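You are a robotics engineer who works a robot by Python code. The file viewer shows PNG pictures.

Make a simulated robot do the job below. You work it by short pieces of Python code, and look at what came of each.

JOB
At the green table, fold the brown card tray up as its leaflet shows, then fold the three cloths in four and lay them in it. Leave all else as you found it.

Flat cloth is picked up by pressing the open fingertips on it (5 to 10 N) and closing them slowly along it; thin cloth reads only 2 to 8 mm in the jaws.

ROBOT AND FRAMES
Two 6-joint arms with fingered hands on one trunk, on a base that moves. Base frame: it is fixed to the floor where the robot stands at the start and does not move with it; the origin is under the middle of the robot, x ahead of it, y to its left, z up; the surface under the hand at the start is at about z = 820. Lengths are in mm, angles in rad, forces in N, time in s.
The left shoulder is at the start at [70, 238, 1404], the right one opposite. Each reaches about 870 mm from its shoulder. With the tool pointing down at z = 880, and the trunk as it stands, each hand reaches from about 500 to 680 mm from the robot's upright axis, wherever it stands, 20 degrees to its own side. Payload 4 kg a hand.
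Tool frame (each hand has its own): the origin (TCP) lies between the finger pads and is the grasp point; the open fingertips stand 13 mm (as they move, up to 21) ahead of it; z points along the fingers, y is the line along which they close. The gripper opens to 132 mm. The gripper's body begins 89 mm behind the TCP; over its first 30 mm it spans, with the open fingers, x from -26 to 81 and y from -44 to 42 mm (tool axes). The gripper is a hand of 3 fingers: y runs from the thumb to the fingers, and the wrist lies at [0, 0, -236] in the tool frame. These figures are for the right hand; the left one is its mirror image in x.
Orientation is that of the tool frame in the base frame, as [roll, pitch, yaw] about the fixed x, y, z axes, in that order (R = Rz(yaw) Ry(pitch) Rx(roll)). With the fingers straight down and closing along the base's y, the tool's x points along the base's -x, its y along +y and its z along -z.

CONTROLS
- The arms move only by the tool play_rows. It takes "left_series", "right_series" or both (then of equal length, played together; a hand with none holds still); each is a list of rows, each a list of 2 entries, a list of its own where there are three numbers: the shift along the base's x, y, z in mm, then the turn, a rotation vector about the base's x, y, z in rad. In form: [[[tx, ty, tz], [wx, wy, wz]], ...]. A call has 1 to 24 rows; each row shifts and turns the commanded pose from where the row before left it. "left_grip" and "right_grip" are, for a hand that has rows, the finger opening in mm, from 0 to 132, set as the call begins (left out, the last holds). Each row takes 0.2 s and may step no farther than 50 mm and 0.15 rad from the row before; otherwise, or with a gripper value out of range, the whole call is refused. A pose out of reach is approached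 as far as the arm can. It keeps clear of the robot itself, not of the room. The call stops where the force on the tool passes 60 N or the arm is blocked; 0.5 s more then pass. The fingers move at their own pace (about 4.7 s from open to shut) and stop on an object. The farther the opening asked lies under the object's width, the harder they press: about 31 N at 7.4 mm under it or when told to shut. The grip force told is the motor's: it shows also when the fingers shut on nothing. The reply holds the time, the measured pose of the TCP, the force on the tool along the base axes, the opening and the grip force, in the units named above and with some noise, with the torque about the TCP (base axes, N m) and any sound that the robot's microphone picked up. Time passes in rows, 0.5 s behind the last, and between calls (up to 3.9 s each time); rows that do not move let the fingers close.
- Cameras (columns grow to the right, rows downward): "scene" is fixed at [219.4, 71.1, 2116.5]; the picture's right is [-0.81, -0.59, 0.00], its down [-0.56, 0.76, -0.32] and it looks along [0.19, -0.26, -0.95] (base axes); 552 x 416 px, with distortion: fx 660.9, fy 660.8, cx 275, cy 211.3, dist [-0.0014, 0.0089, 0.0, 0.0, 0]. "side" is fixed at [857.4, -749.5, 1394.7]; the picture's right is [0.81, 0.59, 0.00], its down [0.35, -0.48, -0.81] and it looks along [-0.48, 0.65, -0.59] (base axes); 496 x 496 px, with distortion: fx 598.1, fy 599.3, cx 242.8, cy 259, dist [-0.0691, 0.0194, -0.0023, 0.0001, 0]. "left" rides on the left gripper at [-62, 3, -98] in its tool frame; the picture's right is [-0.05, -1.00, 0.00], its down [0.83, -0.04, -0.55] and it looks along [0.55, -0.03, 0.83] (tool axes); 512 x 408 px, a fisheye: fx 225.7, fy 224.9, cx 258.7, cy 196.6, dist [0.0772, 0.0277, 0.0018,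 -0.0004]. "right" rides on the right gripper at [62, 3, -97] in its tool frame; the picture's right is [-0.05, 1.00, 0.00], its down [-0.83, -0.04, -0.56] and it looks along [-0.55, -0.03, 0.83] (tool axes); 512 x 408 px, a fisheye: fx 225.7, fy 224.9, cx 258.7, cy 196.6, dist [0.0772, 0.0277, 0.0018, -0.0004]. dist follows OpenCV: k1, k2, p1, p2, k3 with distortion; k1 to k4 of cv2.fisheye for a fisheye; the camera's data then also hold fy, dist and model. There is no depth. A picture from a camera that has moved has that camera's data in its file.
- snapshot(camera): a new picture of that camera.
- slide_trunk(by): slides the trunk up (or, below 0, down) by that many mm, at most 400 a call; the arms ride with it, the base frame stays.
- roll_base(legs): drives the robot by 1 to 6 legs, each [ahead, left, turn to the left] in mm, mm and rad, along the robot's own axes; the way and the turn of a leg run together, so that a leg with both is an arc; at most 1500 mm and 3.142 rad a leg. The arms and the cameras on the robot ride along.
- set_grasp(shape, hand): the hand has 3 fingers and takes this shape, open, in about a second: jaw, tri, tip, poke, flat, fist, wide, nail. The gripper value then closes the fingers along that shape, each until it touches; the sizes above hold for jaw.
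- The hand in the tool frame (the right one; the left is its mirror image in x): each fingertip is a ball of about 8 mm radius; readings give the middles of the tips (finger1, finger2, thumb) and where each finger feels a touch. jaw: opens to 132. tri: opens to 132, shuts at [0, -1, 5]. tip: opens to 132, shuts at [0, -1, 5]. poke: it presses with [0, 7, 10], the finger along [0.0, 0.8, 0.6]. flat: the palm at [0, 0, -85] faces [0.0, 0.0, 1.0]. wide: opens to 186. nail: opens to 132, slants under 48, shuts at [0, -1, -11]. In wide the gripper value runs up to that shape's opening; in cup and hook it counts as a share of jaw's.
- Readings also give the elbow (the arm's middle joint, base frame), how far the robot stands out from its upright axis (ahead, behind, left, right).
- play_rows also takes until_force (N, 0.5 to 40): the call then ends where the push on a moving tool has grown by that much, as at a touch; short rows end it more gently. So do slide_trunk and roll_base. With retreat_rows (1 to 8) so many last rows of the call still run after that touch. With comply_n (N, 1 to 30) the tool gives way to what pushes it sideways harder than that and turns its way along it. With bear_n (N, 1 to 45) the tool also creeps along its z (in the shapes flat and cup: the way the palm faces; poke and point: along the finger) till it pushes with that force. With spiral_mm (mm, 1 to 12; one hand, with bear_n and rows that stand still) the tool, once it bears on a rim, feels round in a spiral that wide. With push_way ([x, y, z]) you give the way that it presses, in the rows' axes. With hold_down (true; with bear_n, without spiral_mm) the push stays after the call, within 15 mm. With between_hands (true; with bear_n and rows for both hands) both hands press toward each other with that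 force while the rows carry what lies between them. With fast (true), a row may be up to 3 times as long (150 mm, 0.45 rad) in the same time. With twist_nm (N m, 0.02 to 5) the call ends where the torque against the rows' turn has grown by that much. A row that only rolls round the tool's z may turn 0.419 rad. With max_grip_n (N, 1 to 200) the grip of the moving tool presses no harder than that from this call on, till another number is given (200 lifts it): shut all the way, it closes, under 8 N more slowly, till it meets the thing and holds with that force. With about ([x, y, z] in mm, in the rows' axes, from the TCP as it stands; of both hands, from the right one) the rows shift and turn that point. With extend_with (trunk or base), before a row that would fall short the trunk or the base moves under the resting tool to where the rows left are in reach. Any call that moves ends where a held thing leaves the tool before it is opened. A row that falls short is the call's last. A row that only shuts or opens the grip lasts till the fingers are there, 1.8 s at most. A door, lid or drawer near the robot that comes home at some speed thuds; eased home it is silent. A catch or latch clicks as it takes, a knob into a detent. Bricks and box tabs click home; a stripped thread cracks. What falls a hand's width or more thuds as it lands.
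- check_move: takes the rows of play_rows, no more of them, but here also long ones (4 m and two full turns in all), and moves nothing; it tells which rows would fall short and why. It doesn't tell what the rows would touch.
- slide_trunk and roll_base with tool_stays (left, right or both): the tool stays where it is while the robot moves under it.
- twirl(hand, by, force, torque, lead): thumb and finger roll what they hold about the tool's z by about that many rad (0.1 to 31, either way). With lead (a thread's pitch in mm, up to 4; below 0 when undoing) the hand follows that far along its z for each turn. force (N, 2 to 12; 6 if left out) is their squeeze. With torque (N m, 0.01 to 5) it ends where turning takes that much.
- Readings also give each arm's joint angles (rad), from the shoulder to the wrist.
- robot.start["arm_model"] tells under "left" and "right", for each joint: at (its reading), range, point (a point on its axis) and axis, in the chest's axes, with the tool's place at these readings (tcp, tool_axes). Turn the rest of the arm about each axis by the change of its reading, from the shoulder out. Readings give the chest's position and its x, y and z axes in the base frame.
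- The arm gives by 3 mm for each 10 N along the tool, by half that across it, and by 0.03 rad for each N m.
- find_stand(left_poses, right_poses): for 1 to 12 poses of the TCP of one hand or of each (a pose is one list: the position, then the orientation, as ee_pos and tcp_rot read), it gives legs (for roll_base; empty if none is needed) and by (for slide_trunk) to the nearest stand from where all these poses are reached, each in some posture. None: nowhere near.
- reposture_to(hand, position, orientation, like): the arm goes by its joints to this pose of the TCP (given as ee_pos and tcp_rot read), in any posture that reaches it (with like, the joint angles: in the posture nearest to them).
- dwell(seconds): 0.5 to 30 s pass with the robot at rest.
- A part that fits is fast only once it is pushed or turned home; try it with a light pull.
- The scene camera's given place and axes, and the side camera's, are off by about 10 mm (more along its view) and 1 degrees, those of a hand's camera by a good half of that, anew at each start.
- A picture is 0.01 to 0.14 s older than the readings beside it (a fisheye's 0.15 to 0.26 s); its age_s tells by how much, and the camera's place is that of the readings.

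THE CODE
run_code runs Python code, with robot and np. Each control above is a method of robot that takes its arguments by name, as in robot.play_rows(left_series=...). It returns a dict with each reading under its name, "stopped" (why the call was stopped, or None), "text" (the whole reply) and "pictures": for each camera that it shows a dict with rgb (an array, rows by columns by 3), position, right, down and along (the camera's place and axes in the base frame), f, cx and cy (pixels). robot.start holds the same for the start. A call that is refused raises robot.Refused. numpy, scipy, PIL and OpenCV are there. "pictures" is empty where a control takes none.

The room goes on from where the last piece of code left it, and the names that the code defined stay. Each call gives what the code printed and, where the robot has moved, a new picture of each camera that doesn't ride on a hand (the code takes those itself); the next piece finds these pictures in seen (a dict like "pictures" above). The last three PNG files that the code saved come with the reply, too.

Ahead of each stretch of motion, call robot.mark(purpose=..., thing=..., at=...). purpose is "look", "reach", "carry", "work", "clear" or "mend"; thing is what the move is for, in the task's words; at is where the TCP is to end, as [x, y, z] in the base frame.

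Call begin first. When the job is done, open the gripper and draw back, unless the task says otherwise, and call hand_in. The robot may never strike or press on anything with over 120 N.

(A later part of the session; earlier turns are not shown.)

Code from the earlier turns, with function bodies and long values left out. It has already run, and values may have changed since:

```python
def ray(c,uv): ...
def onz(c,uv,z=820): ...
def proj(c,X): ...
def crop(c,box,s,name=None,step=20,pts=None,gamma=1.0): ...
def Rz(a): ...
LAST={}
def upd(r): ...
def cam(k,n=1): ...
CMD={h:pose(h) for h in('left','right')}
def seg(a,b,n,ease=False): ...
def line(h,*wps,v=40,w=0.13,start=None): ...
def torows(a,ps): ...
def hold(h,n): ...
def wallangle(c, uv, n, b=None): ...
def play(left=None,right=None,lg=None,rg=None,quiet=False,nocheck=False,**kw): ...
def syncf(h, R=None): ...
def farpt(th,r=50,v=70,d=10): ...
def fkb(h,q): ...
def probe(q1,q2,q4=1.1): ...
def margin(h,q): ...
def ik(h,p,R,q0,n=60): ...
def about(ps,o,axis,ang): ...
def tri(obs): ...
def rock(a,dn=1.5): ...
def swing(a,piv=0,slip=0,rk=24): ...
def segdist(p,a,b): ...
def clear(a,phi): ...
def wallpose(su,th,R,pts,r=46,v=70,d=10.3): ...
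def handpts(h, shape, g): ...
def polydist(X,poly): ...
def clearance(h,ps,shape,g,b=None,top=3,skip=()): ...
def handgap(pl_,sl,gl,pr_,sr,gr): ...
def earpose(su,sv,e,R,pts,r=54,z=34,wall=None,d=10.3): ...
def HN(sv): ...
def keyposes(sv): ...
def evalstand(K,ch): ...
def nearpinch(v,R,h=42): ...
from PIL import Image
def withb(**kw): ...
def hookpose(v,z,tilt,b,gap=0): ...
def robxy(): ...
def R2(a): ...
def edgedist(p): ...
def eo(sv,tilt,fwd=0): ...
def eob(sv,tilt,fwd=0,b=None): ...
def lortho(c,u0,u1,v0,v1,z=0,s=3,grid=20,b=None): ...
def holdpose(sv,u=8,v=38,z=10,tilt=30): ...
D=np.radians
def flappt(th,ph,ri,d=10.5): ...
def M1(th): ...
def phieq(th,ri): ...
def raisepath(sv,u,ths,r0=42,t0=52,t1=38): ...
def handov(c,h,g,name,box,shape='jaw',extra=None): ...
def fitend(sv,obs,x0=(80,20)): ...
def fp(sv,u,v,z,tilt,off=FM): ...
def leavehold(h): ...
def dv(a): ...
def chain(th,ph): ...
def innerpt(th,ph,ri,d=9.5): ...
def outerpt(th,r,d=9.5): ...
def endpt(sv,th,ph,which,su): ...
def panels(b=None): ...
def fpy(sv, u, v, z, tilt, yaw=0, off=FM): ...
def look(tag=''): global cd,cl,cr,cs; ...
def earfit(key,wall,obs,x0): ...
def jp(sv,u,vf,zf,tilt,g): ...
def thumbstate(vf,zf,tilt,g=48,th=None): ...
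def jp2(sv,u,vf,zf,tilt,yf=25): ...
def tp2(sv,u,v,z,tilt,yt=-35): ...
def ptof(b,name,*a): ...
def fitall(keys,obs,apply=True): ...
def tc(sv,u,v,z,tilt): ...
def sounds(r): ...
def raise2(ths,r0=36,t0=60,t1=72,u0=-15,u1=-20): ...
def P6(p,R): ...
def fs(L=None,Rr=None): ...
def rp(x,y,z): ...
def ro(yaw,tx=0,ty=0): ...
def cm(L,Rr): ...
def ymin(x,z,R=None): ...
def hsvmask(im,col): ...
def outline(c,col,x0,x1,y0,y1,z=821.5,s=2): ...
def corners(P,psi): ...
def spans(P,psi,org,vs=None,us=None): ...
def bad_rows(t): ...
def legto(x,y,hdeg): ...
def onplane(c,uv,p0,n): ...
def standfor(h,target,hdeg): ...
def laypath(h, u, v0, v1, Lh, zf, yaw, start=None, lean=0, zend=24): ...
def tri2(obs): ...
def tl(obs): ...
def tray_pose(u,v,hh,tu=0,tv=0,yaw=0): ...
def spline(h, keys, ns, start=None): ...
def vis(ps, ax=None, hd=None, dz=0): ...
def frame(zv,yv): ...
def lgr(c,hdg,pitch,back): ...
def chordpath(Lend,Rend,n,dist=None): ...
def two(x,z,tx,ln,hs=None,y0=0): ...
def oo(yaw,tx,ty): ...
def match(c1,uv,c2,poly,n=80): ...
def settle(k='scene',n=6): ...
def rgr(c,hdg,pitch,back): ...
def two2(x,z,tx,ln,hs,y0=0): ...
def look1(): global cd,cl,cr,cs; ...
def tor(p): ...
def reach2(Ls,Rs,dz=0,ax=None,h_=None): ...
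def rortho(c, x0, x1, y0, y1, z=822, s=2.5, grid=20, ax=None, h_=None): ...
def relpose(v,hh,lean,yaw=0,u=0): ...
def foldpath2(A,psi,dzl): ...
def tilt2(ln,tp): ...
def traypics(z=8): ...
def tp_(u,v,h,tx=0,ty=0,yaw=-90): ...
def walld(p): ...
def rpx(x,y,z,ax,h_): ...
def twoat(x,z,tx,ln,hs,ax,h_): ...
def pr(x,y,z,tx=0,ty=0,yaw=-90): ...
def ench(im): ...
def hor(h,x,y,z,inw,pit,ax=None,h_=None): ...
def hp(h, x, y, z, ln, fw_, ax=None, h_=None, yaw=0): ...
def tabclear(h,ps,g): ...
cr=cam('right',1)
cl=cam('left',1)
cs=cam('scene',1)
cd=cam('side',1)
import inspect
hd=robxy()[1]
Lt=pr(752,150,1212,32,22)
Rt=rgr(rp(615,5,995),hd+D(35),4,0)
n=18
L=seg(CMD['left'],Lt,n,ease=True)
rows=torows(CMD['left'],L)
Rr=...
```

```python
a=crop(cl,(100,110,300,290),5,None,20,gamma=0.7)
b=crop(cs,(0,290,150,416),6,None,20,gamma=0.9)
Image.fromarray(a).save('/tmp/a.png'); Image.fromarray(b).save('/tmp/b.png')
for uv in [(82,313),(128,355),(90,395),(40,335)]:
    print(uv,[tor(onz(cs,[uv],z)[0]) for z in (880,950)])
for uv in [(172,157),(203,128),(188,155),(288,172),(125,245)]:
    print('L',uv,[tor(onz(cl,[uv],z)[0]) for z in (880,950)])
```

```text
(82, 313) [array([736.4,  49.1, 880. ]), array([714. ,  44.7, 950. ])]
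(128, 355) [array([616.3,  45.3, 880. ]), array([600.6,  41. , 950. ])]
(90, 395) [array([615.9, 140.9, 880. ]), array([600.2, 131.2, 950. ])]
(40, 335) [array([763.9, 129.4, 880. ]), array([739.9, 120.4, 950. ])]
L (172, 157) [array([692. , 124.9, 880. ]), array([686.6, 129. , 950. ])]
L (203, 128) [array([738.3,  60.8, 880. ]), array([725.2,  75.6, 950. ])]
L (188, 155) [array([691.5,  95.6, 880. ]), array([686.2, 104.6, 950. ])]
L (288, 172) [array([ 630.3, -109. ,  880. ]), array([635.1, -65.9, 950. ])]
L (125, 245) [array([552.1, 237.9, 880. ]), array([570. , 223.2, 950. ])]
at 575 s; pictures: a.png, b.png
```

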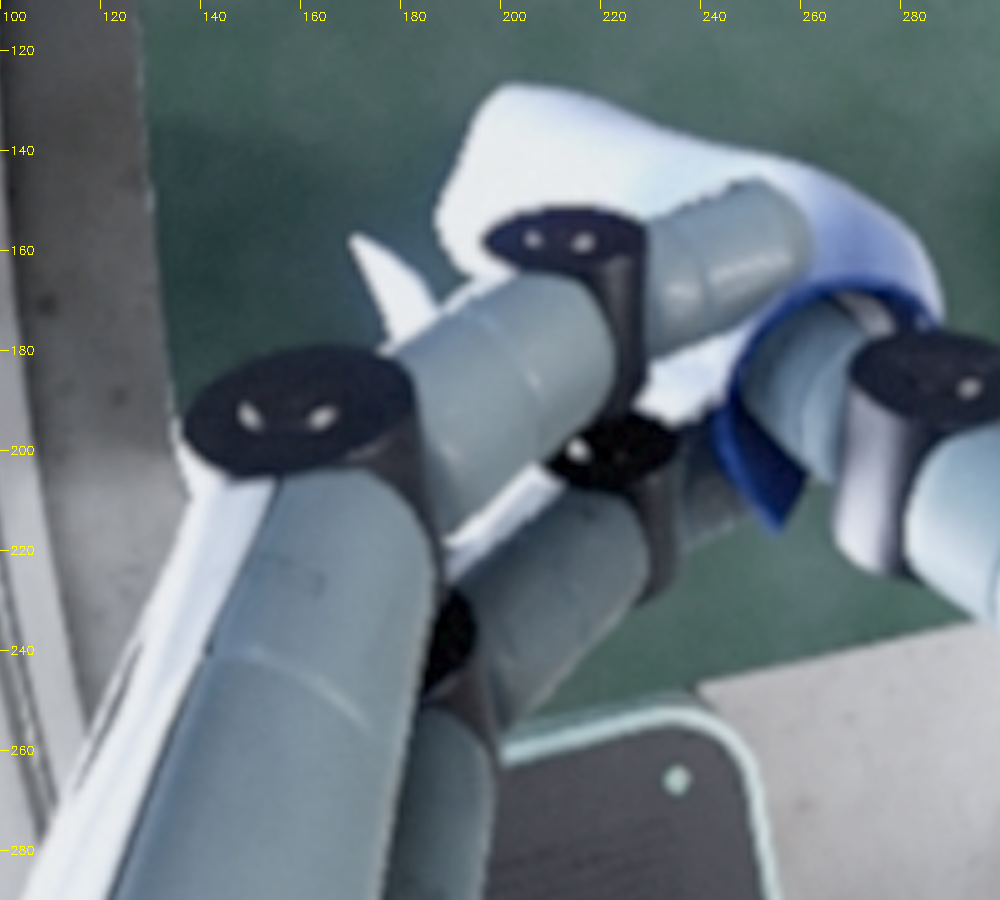

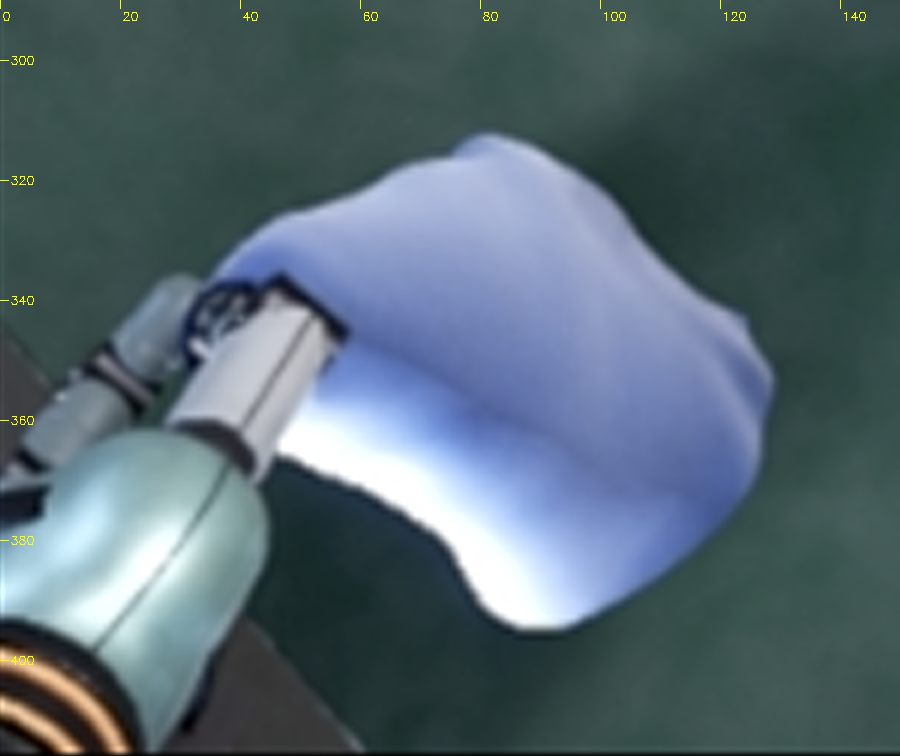

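```python
print(LAST['left_fingertips'], edgedist(np.r_[robxy()[0],0]), [round(float(edgedist(rp(500,y,0))),1) for y in (-200,0,200)])
for (x,y,z) in [(690,130,1240),(700,130,1260),(700,110,1280),(720,110,1280),(680,150,1280)]:
    out=[]
    for (tx,ty) in [(34,0),(40,0),(40,-8),(46,0),(46,-10),(36,8)]:
        L=line('left',pr(x,y,z,tx,ty))
        b=bad_rows(cm(L,None))['left']
        out.append('%d/%d:%s'%(tx,ty,'ok' if not b[0] else str(b[0])+b[1][:12]))
    print((x,y,z),out)
for (x,y,z) in [(660,80,1020),(675,77,1035),(690,60,1055),(650,95,1055),(700,70,1055)]:
    out=[]
    for hg in (45,55,65,75,85):
        Rr=line('right',rgr(rp(x,y,z),hd+D(hg),4,0))
        b=bad_rows(cm(None,Rr))['right']
        out.append('%d:%s'%(hg,'ok' if not b[0] else str(b[0][0])+'/'+str(len(Rr))+b[1][:12]))
    print((x,y,z),out)
```

```text
[[-11.8, 4.3, 5.6], [12.0, 2.2, 5.0], [0.0, -3.3, 3.6]] -464.72020000000003 [45.6, 34.4, 23.3]
(690, 130, 1240) ['34/0:ok', '40/0:[14]the arm woul', '40/-8:ok', '46/0:[11, 12, 13, 14]the arm woul', '46/-10:ok', '36/8:[13, 14]the arm woul']
(700, 130, 1260) ['34/0:ok', '40/0:ok', '40/-8:ok', '46/0:[13, 14]the arm woul', '46/-10:ok', '36/8:[14]the arm woul']
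(700, 110, 1280) ['34/0:ok', '40/0:[14]the arm woul', '40/-8:ok', '46/0:[11, 12, 13, 14]the arm woul', '46/-10:ok', '36/8:[13, 14]the arm woul']
(720, 110, 1280) ['34/0:ok', '40/0:ok', '40/-8:ok', '46/0:[12, 13, 14]the arm woul', '46/-10:ok', '36/8:ok']
(680, 150, 1280) ['34/0:[5, 7]joint 5 at i', '40/0:ok', '40/-8:ok', '46/0:ok', '46/-10:ok', '36/8:[5, 6, 8]joint 5 at i']
(660, 80, 1020) ['45:6/7the arm woul', '55:6/6the arm woul', '65:ok', '75:ok', '85:4/5the arm is s']
(675, 77, 1035) ['45:6/7the arm woul', '55:6/6the arm woul', '65:ok', '75:ok', '85:4/5the arm is s']
(690, 60, 1055) ['45:6/7the arm woul', '55:ok', '65:ok', '75:ok', '85:3/5the arm is s']
(650, 95, 1055) ['45:5/7the arm woul', '55:5/6the arm woul', '65:5/5the arm woul', '75:ok', '85:ok']
(700, 70, 1055) ['45:6/7the arm woul', '55:ok', '65:ok', '75:5/5the arm is s', '85:3/5the arm is s']
at 575 s; pictures: scene, side
```

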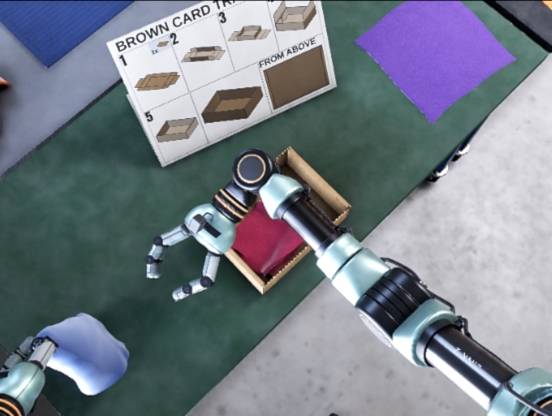

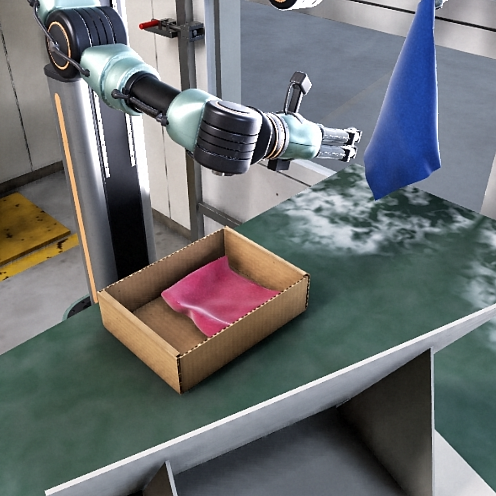

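```python
Lt=pr(715,115,1275,38,6)
Rt=rgr(rp(640,-40,1058),hd+D(62),4,0)
n=18
L=seg(CMD['left'],Lt,n,ease=True); Rr=seg(CMD['right'],Rt,n,ease=True)
rows=torows(CMD['left'],L); mx=max(np.linalg.norm(r[1]) for r in rows); print(mx)
assert mx<0.15
robot.mark(purpose='mend',thing='blue cloth',at=list(map(float,Rt[0])))
r=play(L,Rr,rg=60)
r=upd(robot.dwell(seconds=1.0))
look()
Image.fromarray(np.hstack([crop(cl,(60,60,400,340),2.5,None,40,gamma=0.8),crop(cr,(90,0,430,280),2.5,None,40,gamma=0.8)])).save('/tmp/a.png')
Image.fromarray(np.hstack([crop(cs,(0,200,216,416),3.5,None,40),crop(cd,(280,0,496,216),3.5,None,40)])).save('/tmp/b.png')
```

```text
0.14321354319899063
t 579.4 stopped: None
  left [ 608.6  177.9 1273.2] [ 2.487 -0.068  1.508] F [-0.4 -0.3 -0.1] T [ 0.01 -0.03  0.04] gap 0.0 15.3
  right [ 518.1   31.8 1057.5] [ 3.079 -1.497  1.04 ] F [-1.2 -0.5 -0.3] T [ 0.06 -0.04 -0.12] gap 59.8 0.0
  > left joints allow a turn about the tool's z of: [2.967, -2.967]
  > right joints allow a turn about the tool's z of: [2.793, -3.142]
at 582 s; pictures: scene, side, a.png, b.png
```

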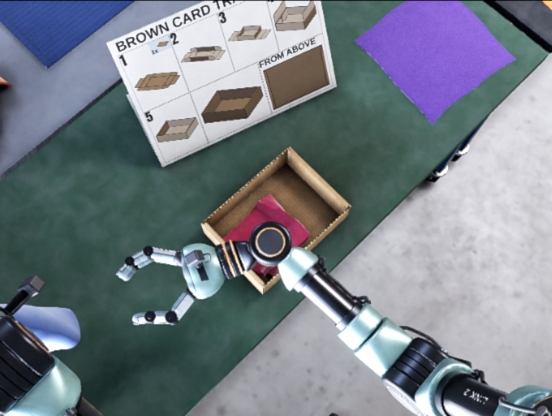

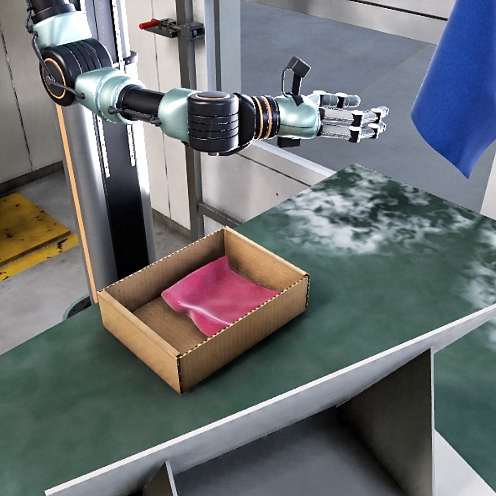

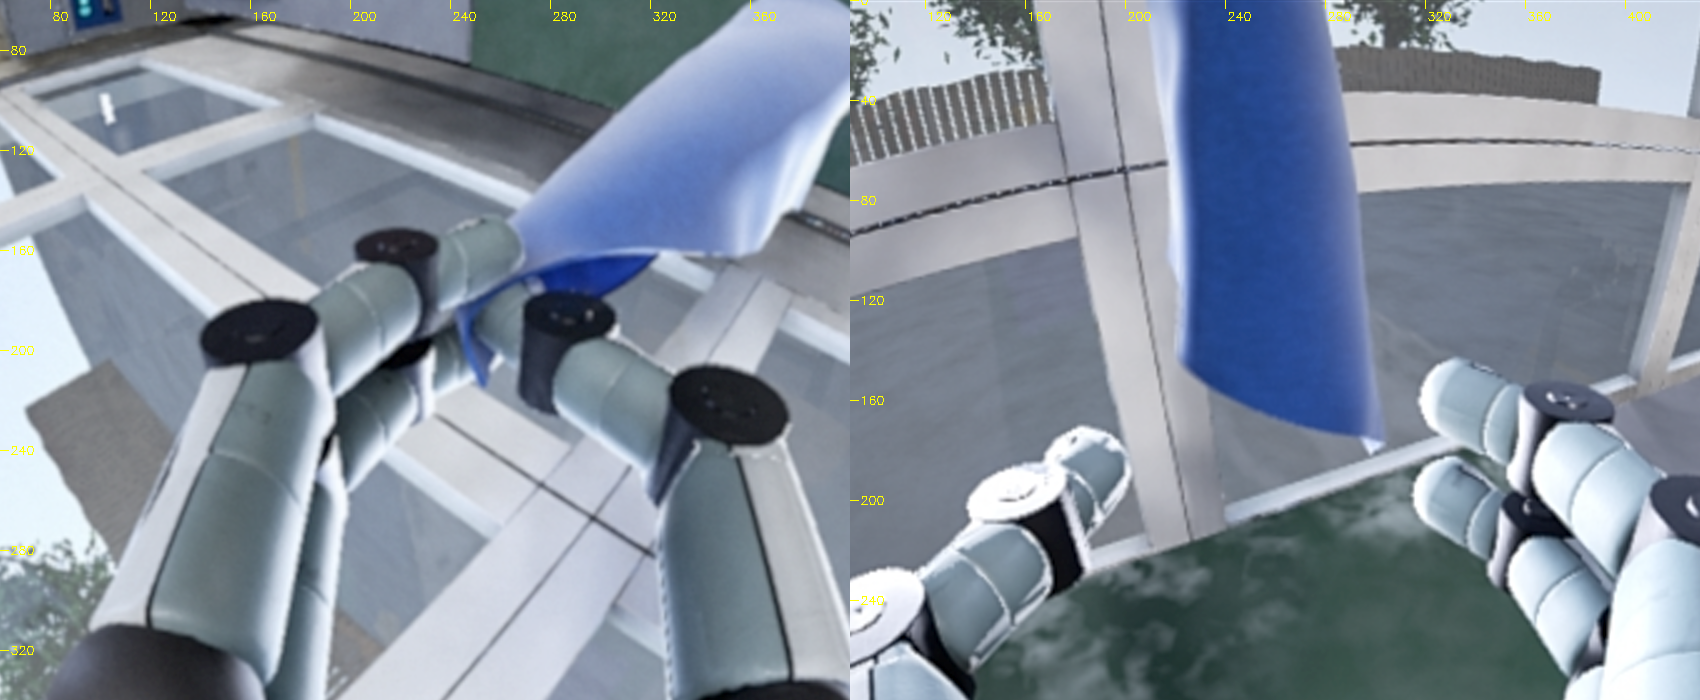

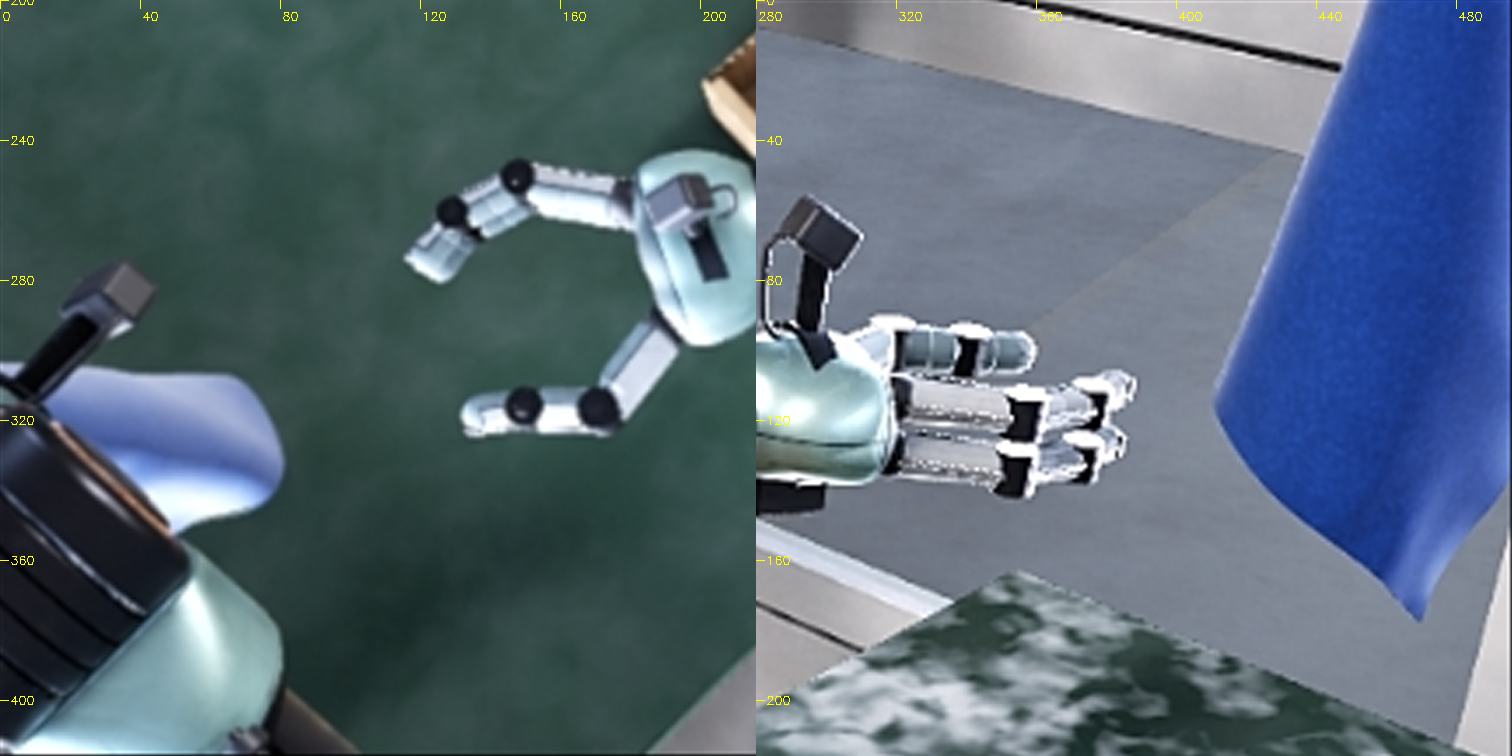

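```python
crop(cl,(240,0,512,220),4,'/tmp/a.png',20,gamma=0.9)
crop(cr,(180,0,340,200),5,'/tmp/b.png',20,gamma=0.7)
X,e=tri2([(cd,(470,177)),(cr,(299,180))]); print('C',X,tor(X),e)
for uv in [(66,307),(81,333),(74,345),(50,351),(30,305)]:
    print(uv,[tor(onz(cs,[uv],z)[0]) for z in (1000,1040)])
```

```text
C [664. 152. 939.] [772.   94.1 939. ] [array([-0.7,  0.9]), array([-0.1, -1.2])]
(66, 307) [array([ 725.7,   52.7, 1000. ]), array([ 711.8,   49.8, 1040. ])]
(81, 333) [array([ 674.3,   65.6, 1000. ]), array([ 662.3,   62.2, 1040. ])]
(74, 345) [array([ 668.2,   87. , 1000. ]), array([ 656.4,   82.8, 1040. ])]
(50, 351) [array([ 690.5,  120.5, 1000. ]), array([ 678. ,  115.1, 1040. ])]
(30, 305) [array([ 773.6,   91.4, 1000. ]), array([ 758. ,   87.1, 1040. ])]
at 582 s; pictures: a.png, b.png
```

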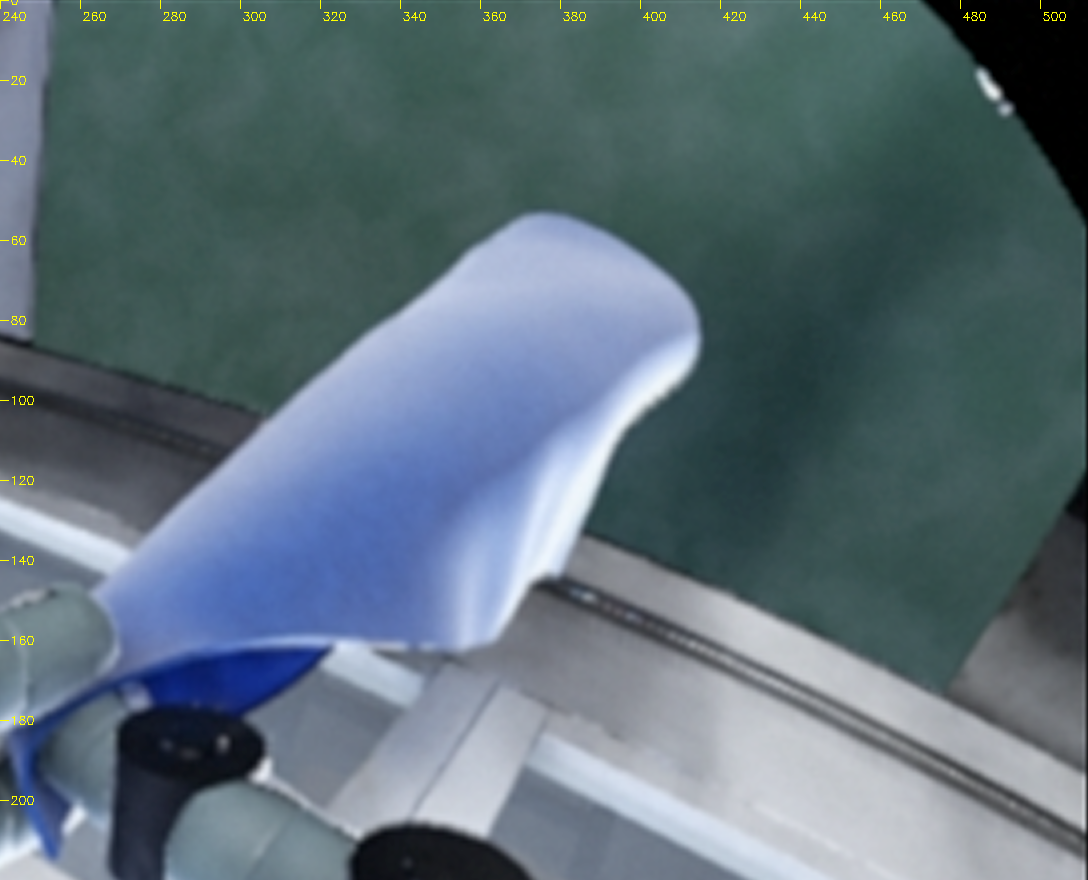

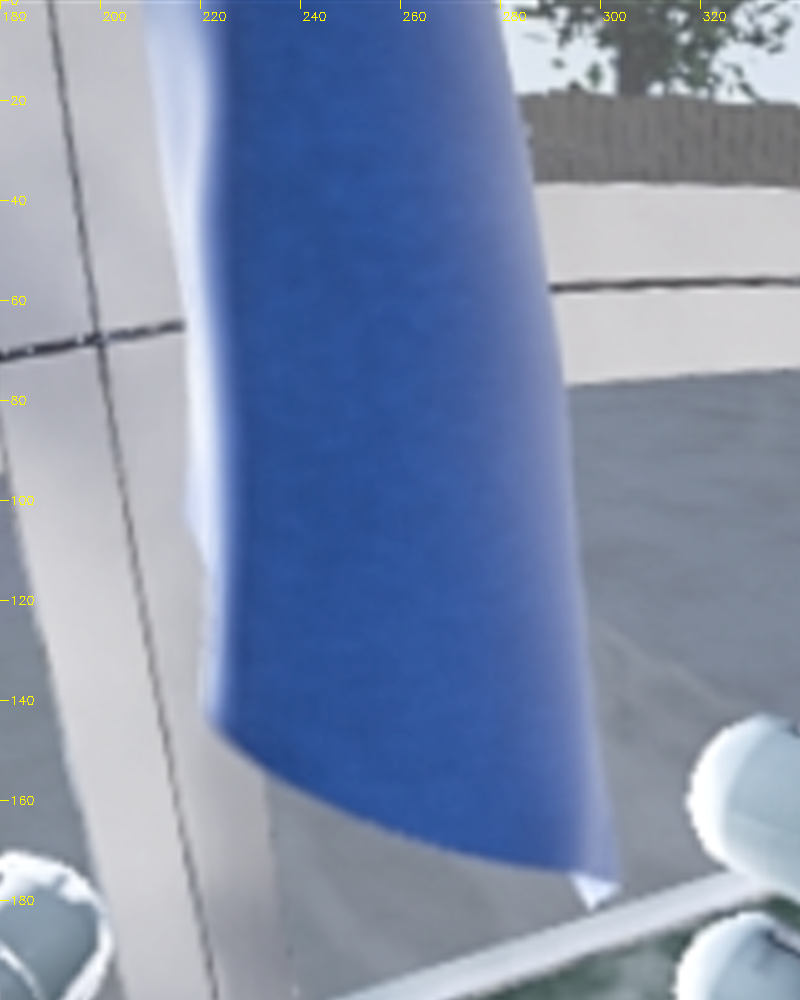

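```python
def dens(P,n=20):
    P=np.array(P,float); return np.vstack([np.linspace(P[i],P[i+1],n,endpoint=False) for i in range(len(P)-1)]+[P[-1:]])
def epi(c1,pts,c2,curve2):
    C2=dens(curve2); d2=ray(c2,C2); out=[]
    for uv in pts:
        d1=ray(c1,[uv])[0]; b=c2['position']-c1['position']; n_=np.cross(d1,d2); e=(n_@b)/np.linalg.norm(n_,axis=1)
        idx=[i for i in range(len(e)-1) if e[i]*e[i+1]<=0] or [int(np.argmin(abs(e)))]
        out.append([(tor(tri([(c1,uv),(c2,C2[i])])),round(float(e[i]),1)) for i in idx])
    return out
rb=[(222,145),(232,153),(245,161),(260,167),(280,172),(295,174),(303,177)]
for uv,o in zip([(375,53),(385,55),(395,60),(405,67),(412,75),(415,85),(411,92)],epi(cl,[(375,53),(385,55),(395,60),(405,67),(412,75),(415,85),(411,92)],cr,rb)): print(uv,o)
sb=[(411,117),(420,131),(430,141),(445,153),(460,167),(470,177)]
for uv,o in zip(rb,epi(cr,rb,cd,sb)): print('R',uv,o)
A=CMD['left'][0]
for uv in [(362,160),(380,143),(395,110),(320,162)]:
    d=ray(cl,[uv])[0]; 
    for Ld in (240,250):
        b=(cl['position']-A)@d; t=-b+np.sqrt(b*b-((cl['position']-A)@(cl['position']-A)-Ld**2)); X=cl['position']+t*d
        print(uv,Ld,tor(X),proj(cr,X[None]).round(),end='; ')
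    print()
```

```text
(375, 53) [(array([730.7,  43.3, 987.5]), -0.1)]
(385, 55) [(array([714.8,  43.3, 996.1]), -0.3)]
(395, 60) [(array([ 699.2,   46.9, 1003. ]), -0.4)]
(405, 67) [(array([ 683.7,   52.4, 1011. ]), -0.3)]
(412, 75) [(array([ 672.1,   59.6, 1018.8]), -0.2)]
(415, 85) [(array([ 664.8,   70. , 1024.9]), -0.1)]
(411, 92) [(array([ 666.9,   80.1, 1021.5]), -0.4)]
R (222, 145) [(array([ 661.2,   78.5, 1023. ]), -11.5)]
R (232, 153) [(array([ 665.9,   66.4, 1023. ]), -1.6)]
R (245, 161) [(array([ 678. ,   65. , 1011.7]), 0.1)]
R (260, 167) [(array([695.3,  66.2, 998.2]), 0.1)]
R (280, 172) [(array([731.7,  83. , 970.3]), 0.1)]
R (295, 174) [(array([753.5,  80.2, 961.3]), 0.0)]
R (303, 177) [(array([772.5,  86.2, 946.6]), 0.2)]
(362, 160) 240 [ 699.6  184.7 1045.8] [[220. 101.]]; (362, 160) 250 [ 700.8  188.9 1036.6] [[221. 107.]]; 
(380, 143) 240 [ 683.8  153.6 1040.2] [[218. 112.]]; (380, 143) 250 [ 684.6  157.  1030.4] [[218. 119.]]; 
(395, 110) 240 [ 678.7  105.3 1038. ] [[228. 125.]]; (395, 110) 250 [ 679.4  107.3 1027.7] [[229. 133.]]; 
(320, 162) 240 [ 757.4  206.9 1057.4] [[250.  85.]]; (320, 162) 250 [ 760.2  211.6 1048.9] [[251.  89.]];
at 582 s; pictures: none, as the robot has not moved
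```

```python
hg=D(62); al=np.array([np.cos(hg),np.sin(hg),0]); la=np.array([np.sin(hg),-np.cos(hg),0])
def onplane(c,uv,p0,n_):
    d=ray(c,[uv])[0]; return c['position']+d*((p0-c['position'])@n_)/(d@n_)
alw=Rz(hd)@al
for A_ in (395,410,430):
    p0=rp(*(al*A_))
    print(A_,[(uv,round(float(tor(onplane(cr,uv,p0,alw))@la)),round(float(onplane(cr,uv,p0,alw)[2]))) for uv in [(217,80),(220,110),(220,135),(292,70),(295,110),(298,135)]])
print(tor(CMD['right'][0])@la,tor(CMD['right'][0])@al)
for (lt,aa,z,h2) in [(588,403,1052,62),(588,403,1052,60),(588,408,1052,60),(588,403,1052,58),(588,403,1052,65)]:
    p=la*lt+al*aa; p[2]=z
    Rr=line('right',rgr(rp(*p),hd+D(h2),4,0),v=15)
    print(p.round(),h2,bad_rows(cm(None,Rr))['right'])
```

```text
395 [((217, 80), 547, 1090), ((220, 110), 547, 1061), ((220, 135), 543, 1034), ((292, 70), 617, 1096), ((295, 110), 621, 1057), ((298, 135), 624, 1029)]
410 [((217, 80), 545, 1088), ((220, 110), 544, 1057), ((220, 135), 540, 1028), ((292, 70), 619, 1094), ((295, 110), 623, 1052), ((298, 135), 627, 1023)]
430 [((217, 80), 541, 1085), ((220, 110), 540, 1051), ((220, 135), 536, 1020), ((292, 70), 622, 1091), ((295, 110), 626, 1046), ((298, 135), 630, 1014)]
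583.8653219411487 265.14389646861304
[ 708.   80. 1052.] 62 ([], '')
[ 708.   80. 1052.] 60 ([], '')
[ 711.   84. 1052.] 60 ([], '')
[ 708.   80. 1052.] 58 ([], '')
[ 708.   80. 1052.] 65 ([], '')
at 584 s; pictures: scene, side
```

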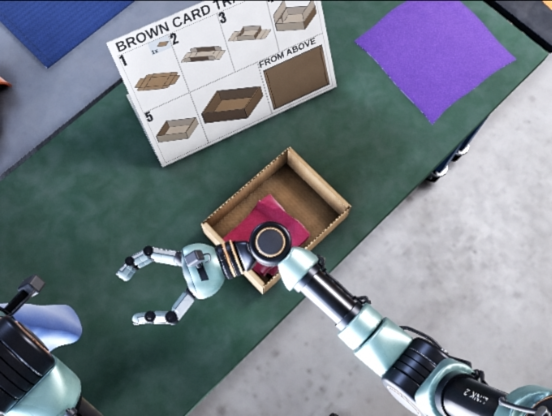

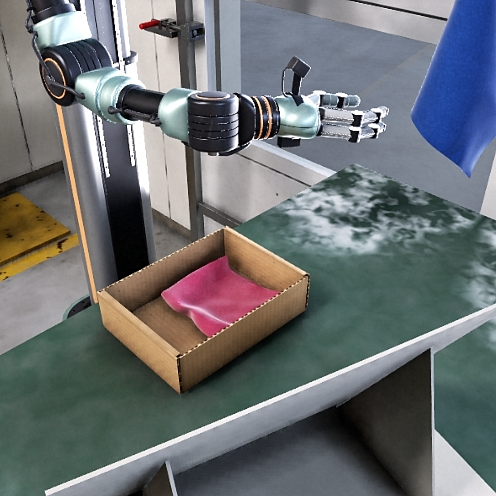

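```python
p=la*584+al*406; p[2]=1052
Rt=rgr(rp(*p),hd+D(61),4,0)
robot.mark(purpose='mend',thing='blue cloth',at=list(map(float,Rt[0])))
r=play(None,seg(CMD['right'],Rt,10,ease=True),rg=100)
cr0=cam('right',1)
r=play(None,hold('right',19),rg=0,max_grip_n=15)
look()
Image.fromarray(np.hstack([crop(cr0,(90,0,430,280),2.5,None,40,gamma=0.8),crop(cr,(90,0,430,280),2.5,None,40,gamma=0.8)])).save('/tmp/a.png')
crop(cl,(240,0,512,220),4,'/tmp/b.png',20,gamma=0.9)
print(LAST['right_fingertips'])
```

```text
t 586.7 stopped: None
  right [ 597.2  149.9 1051.6] [ 3.112 -1.499  0.991] F [-1.2 -0.3 -0.5] T [ 0.08 -0.06 -0.14] gap 98.6 0.1
  > right joints allow a turn about the tool's z of: [2.967, -2.793]
t 594.6 stopped: None
  right [ 597.1  149.5 1051.4] [ 3.117 -1.497  0.986] F [-1.1 -0.4 -0.5] T [ 0.09 -0.07 -0.12] gap 0.0 14.9
  > right joints allow a turn about the tool's z of: [2.967, -2.793]
[[11.7, 2.9, 5.8], [-12.1, 4.5, 5.5], [-0.1, -8.6, 4.9]]
at 595 s; pictures: scene, side, a.png, b.png
```

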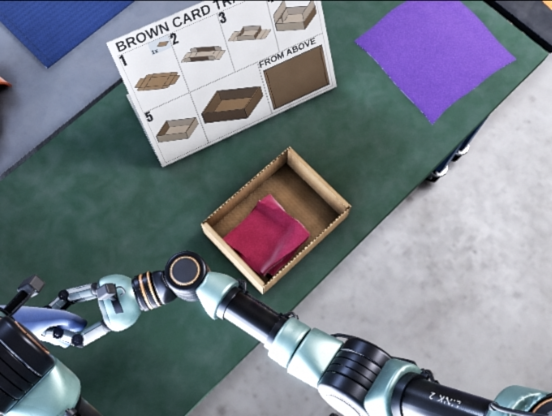

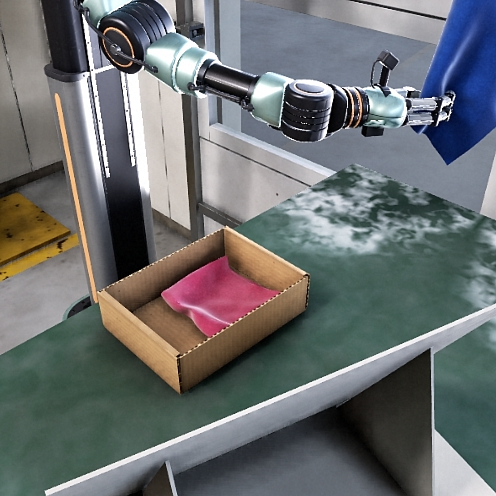

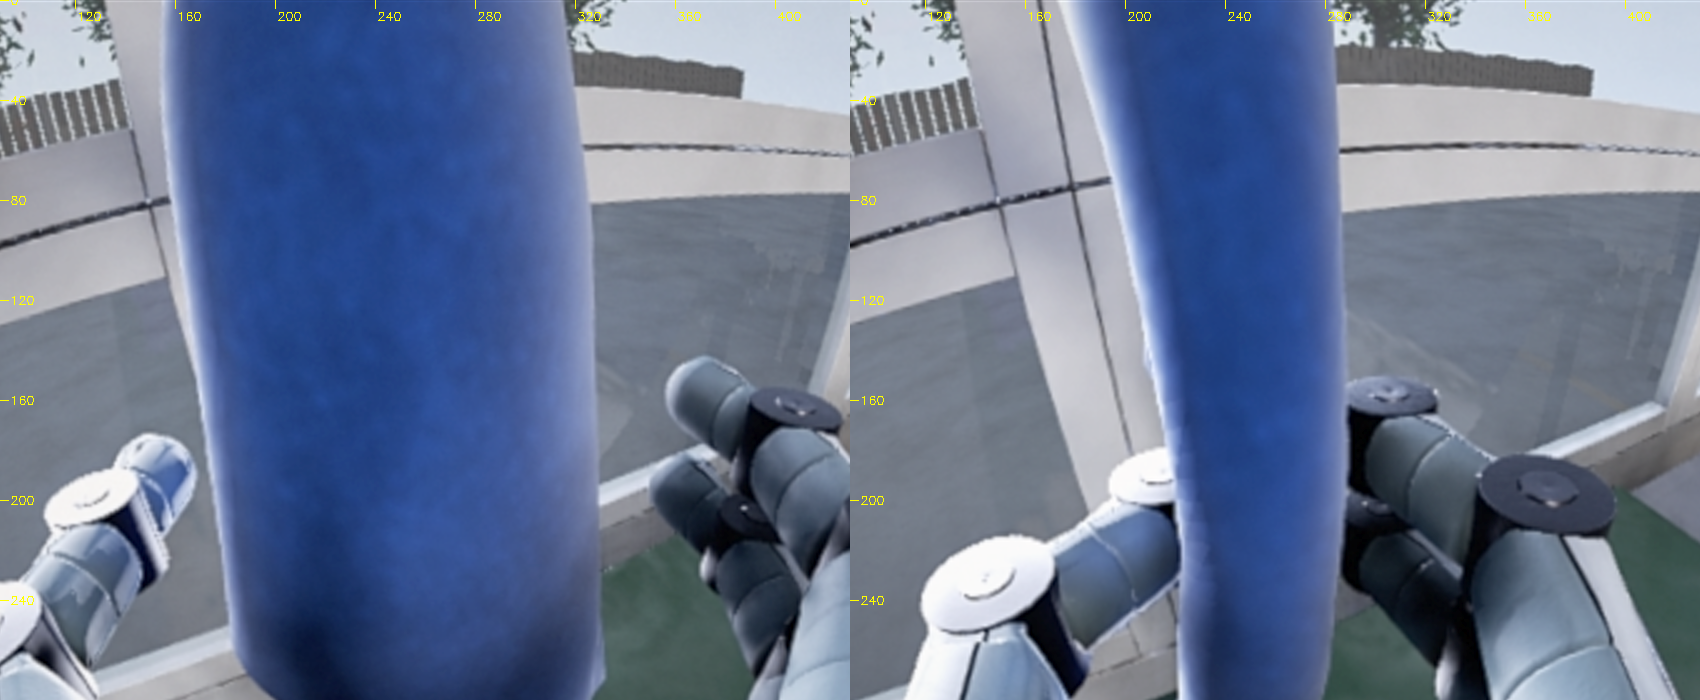

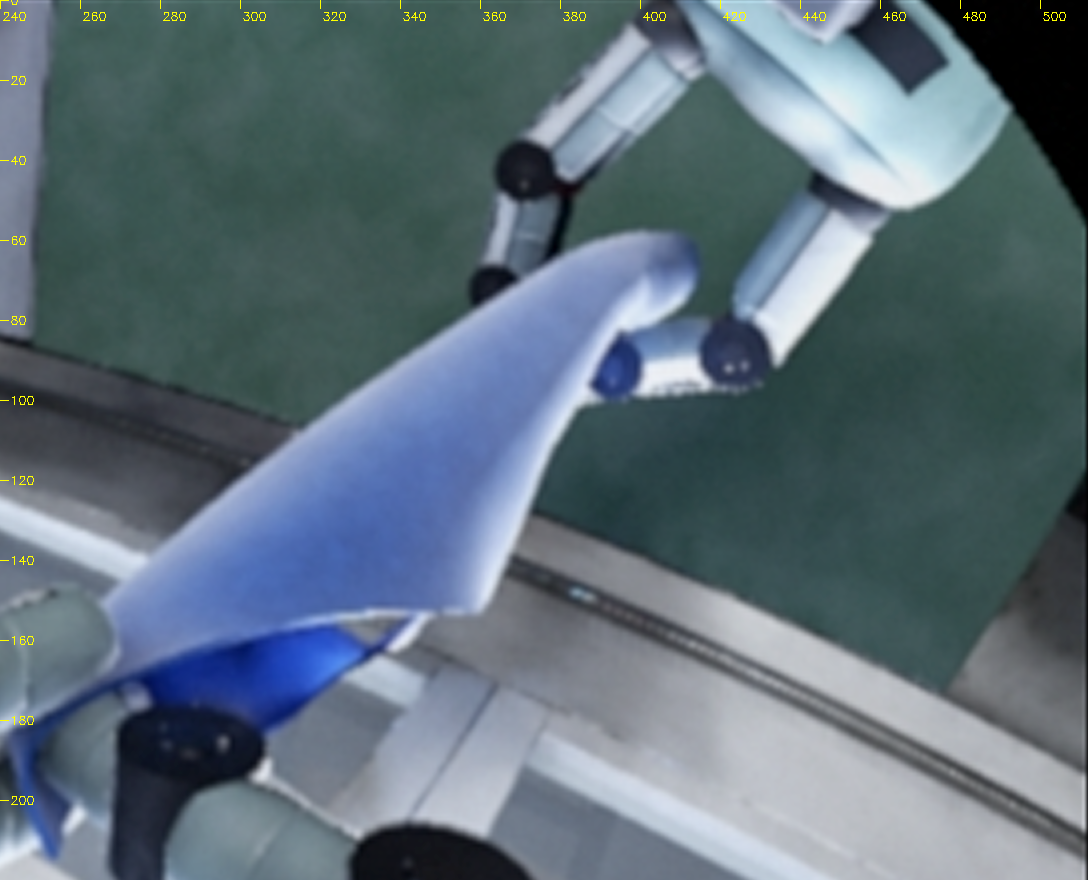

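```python
Le,Re=two2(705,1135,24,24,110)
for n in (16,18):
    L,Rr=chordpath(Le,Re,n)
    print(n,max(np.linalg.norm(r[1]) for r in torows(CMD['right'],Rr)),bad_rows(cm(L,Rr)),min(handgap(a,'jaw',0,b,'jaw',0) for a,b in zip(L,Rr)))
```

```text
16 0.08839843200442589 {'left': ([], ''), 'right': ([], '')} (138.2, 'cam', 'cam')
18 0.07862808099406793 {'left': ([], ''), 'right': ([], '')} (138.2, 'cam', 'cam')
at 595 s; pictures: scene, side
```

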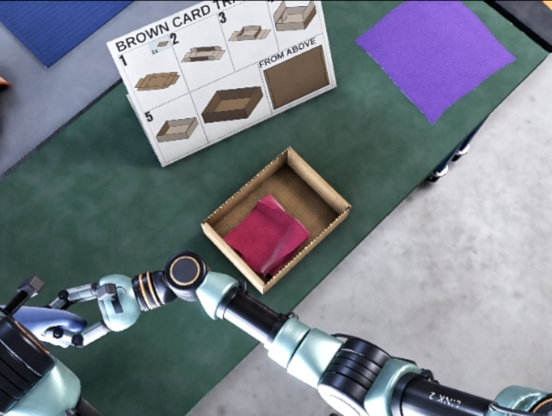

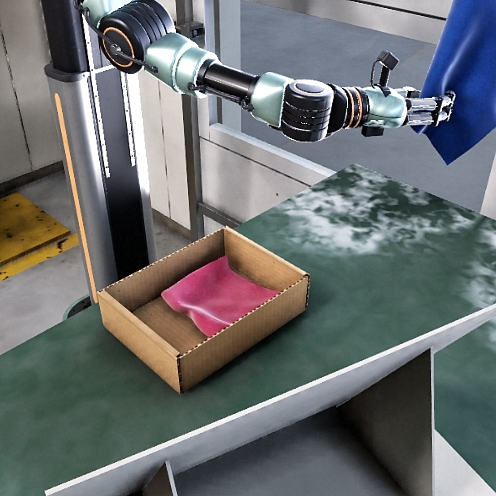

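```python
L,Rr=chordpath(Le,Re,14)
robot.mark(purpose='mend',thing='blue cloth',at=list(map(float,Re[0])))
r=play(L,Rr)
look()
Image.fromarray(np.hstack([crop(cl,(0,0,512,408),1.7,None,40,gamma=0.8),crop(cr,(0,0,512,408),1.7,None,40,gamma=0.8)])).save('/tmp/a.png')
Image.fromarray(np.hstack([crop(cs,(0,200,216,416),3.5,None,40),crop(cd,(280,0,496,216),3.5,None,40)])).save('/tmp/b.png')
```

```text
t 598.6 stopped: None
  left [ 596.7  174.2 1134.2] [2.744 0.4   1.407] F [-0.2 -0.5 -0.2] T [ 0.06 -0.02  0.03] gap 0.0 15.0
  right [ 575.   -43.7 1135. ] [ 2.719 -0.387  1.552] F [-0.5 -0.3 -0.3] T [ 0.06 -0.09  0.  ] gap 0.0 14.6
  > left joints allow a turn about the tool's z of: [3.142, -2.793]
  > right joints allow a turn about the tool's z of: [2.793, -3.142]
at 599 s; pictures: scene, side, a.png, b.png
```

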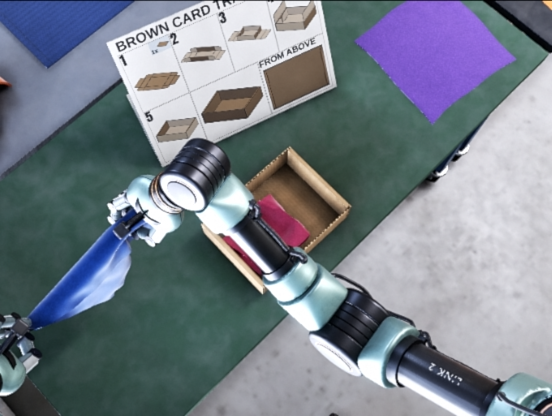

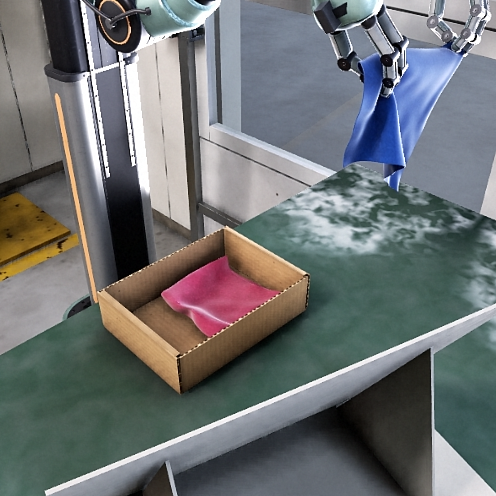

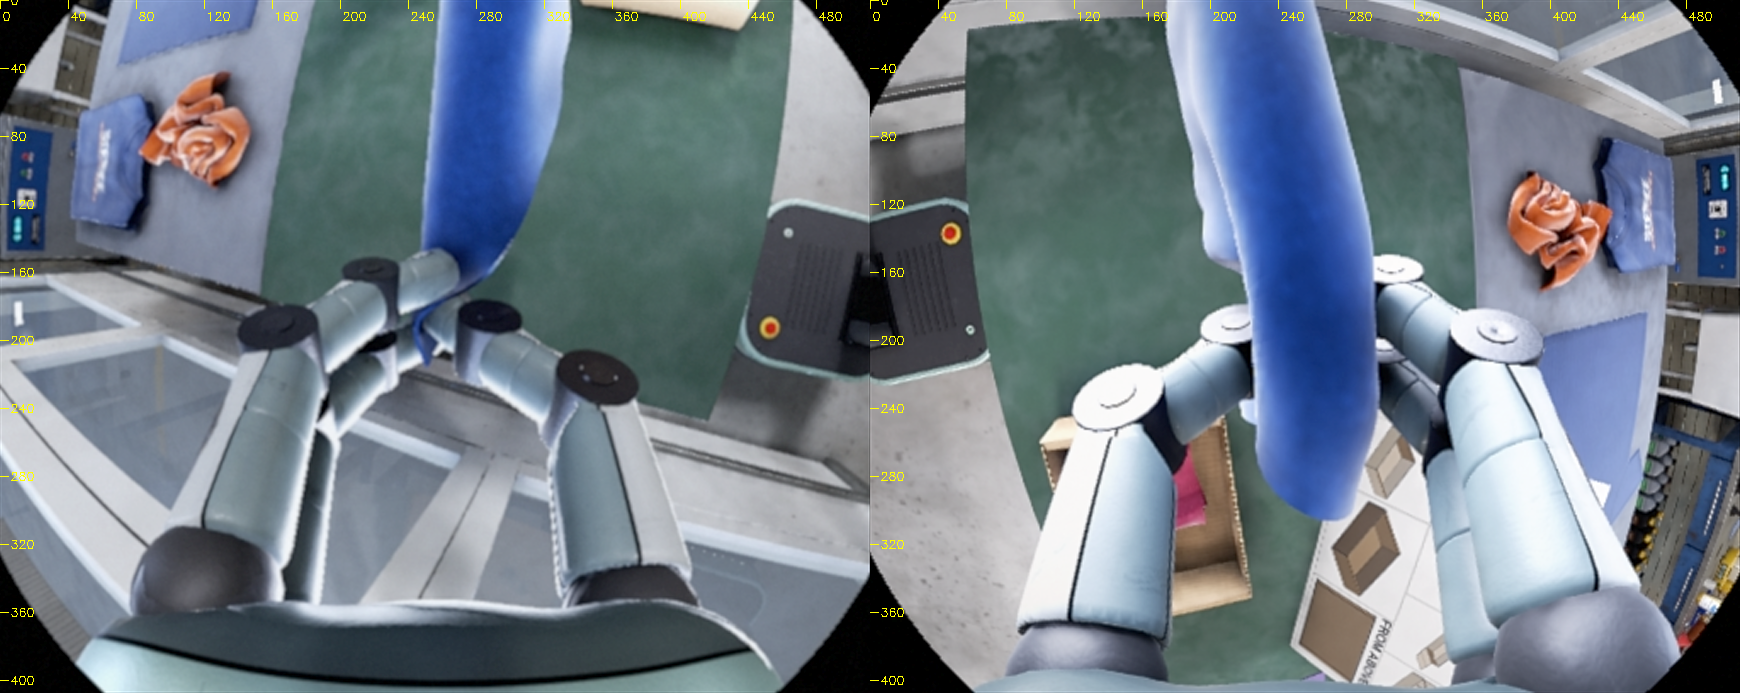

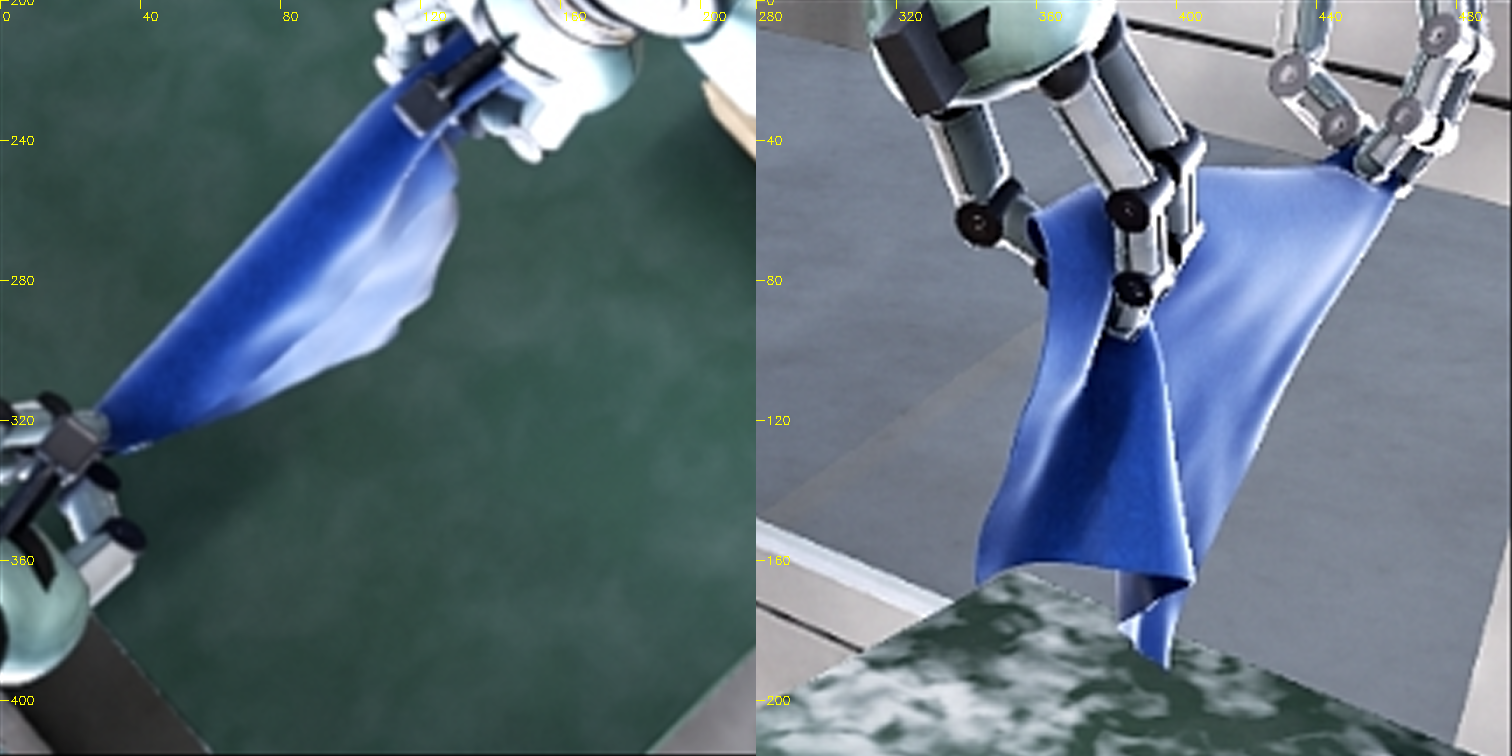

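```python
X,e=tri2([(cd,(397,190)),(cs,(123,285))]); print('D?',tor(X),e)
for nm,p in dict(B=(695,-110,1035),Dd=(705,-55,945),C=(640,-130,1010)).items():
    P=rp(*p)[None]; print(nm,proj(cs,P).round(),proj(cd,P).round(),proj(cr,P).round(),proj(cl,P).round())
for uv in [(343,166),(404,166),(384,179),(397,190)]:
    print(uv,[tor(onz(cd,[uv],z)[0]) for z in (950,1000,1030)])
a=crop(cs,(60,200,170,330),7,None,10,gamma=1.2)
b=crop(cr,(150,60,310,320),3.5,None,20,gamma=1.1)
Image.fromarray(np.hstack([a,b])).save('/tmp/a.png')
```

```text
D? [704.2 -35.7 944. ] [array([-4.4,  0.6]), array([-3.6, -0.7])]
B [[143. 245.]] [[368. 151.]] [[209. 178.]] [[329. -31.]]
Dd [[127. 276.]] [[387. 195.]] [[200. 130.]] [[322.  53.]]
C [[177. 261.]] [[326. 160.]] [[155. 206.]] [[382. -27.]]
(343, 166) [array([606.1, -28.5, 950. ]), array([ 657.5, -112. , 1000. ]), array([ 688.3, -162.1, 1030. ])]
(404, 166) [array([680.8,  38.7, 950. ]), array([ 723.9,  -52.2, 1000. ]), array([ 749.8, -106.7, 1030. ])]
(384, 179) [array([679.4, -21.8, 950. ]), array([ 722.7, -106. , 1000. ]), array([ 748.7, -156.5, 1030. ])]
(397, 190) [array([712.7, -38.7, 950. ]), array([ 752.3, -121.1, 1000. ]), array([ 776.1, -170.5, 1030. ])]
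at 599 s; pictures: a.png
```

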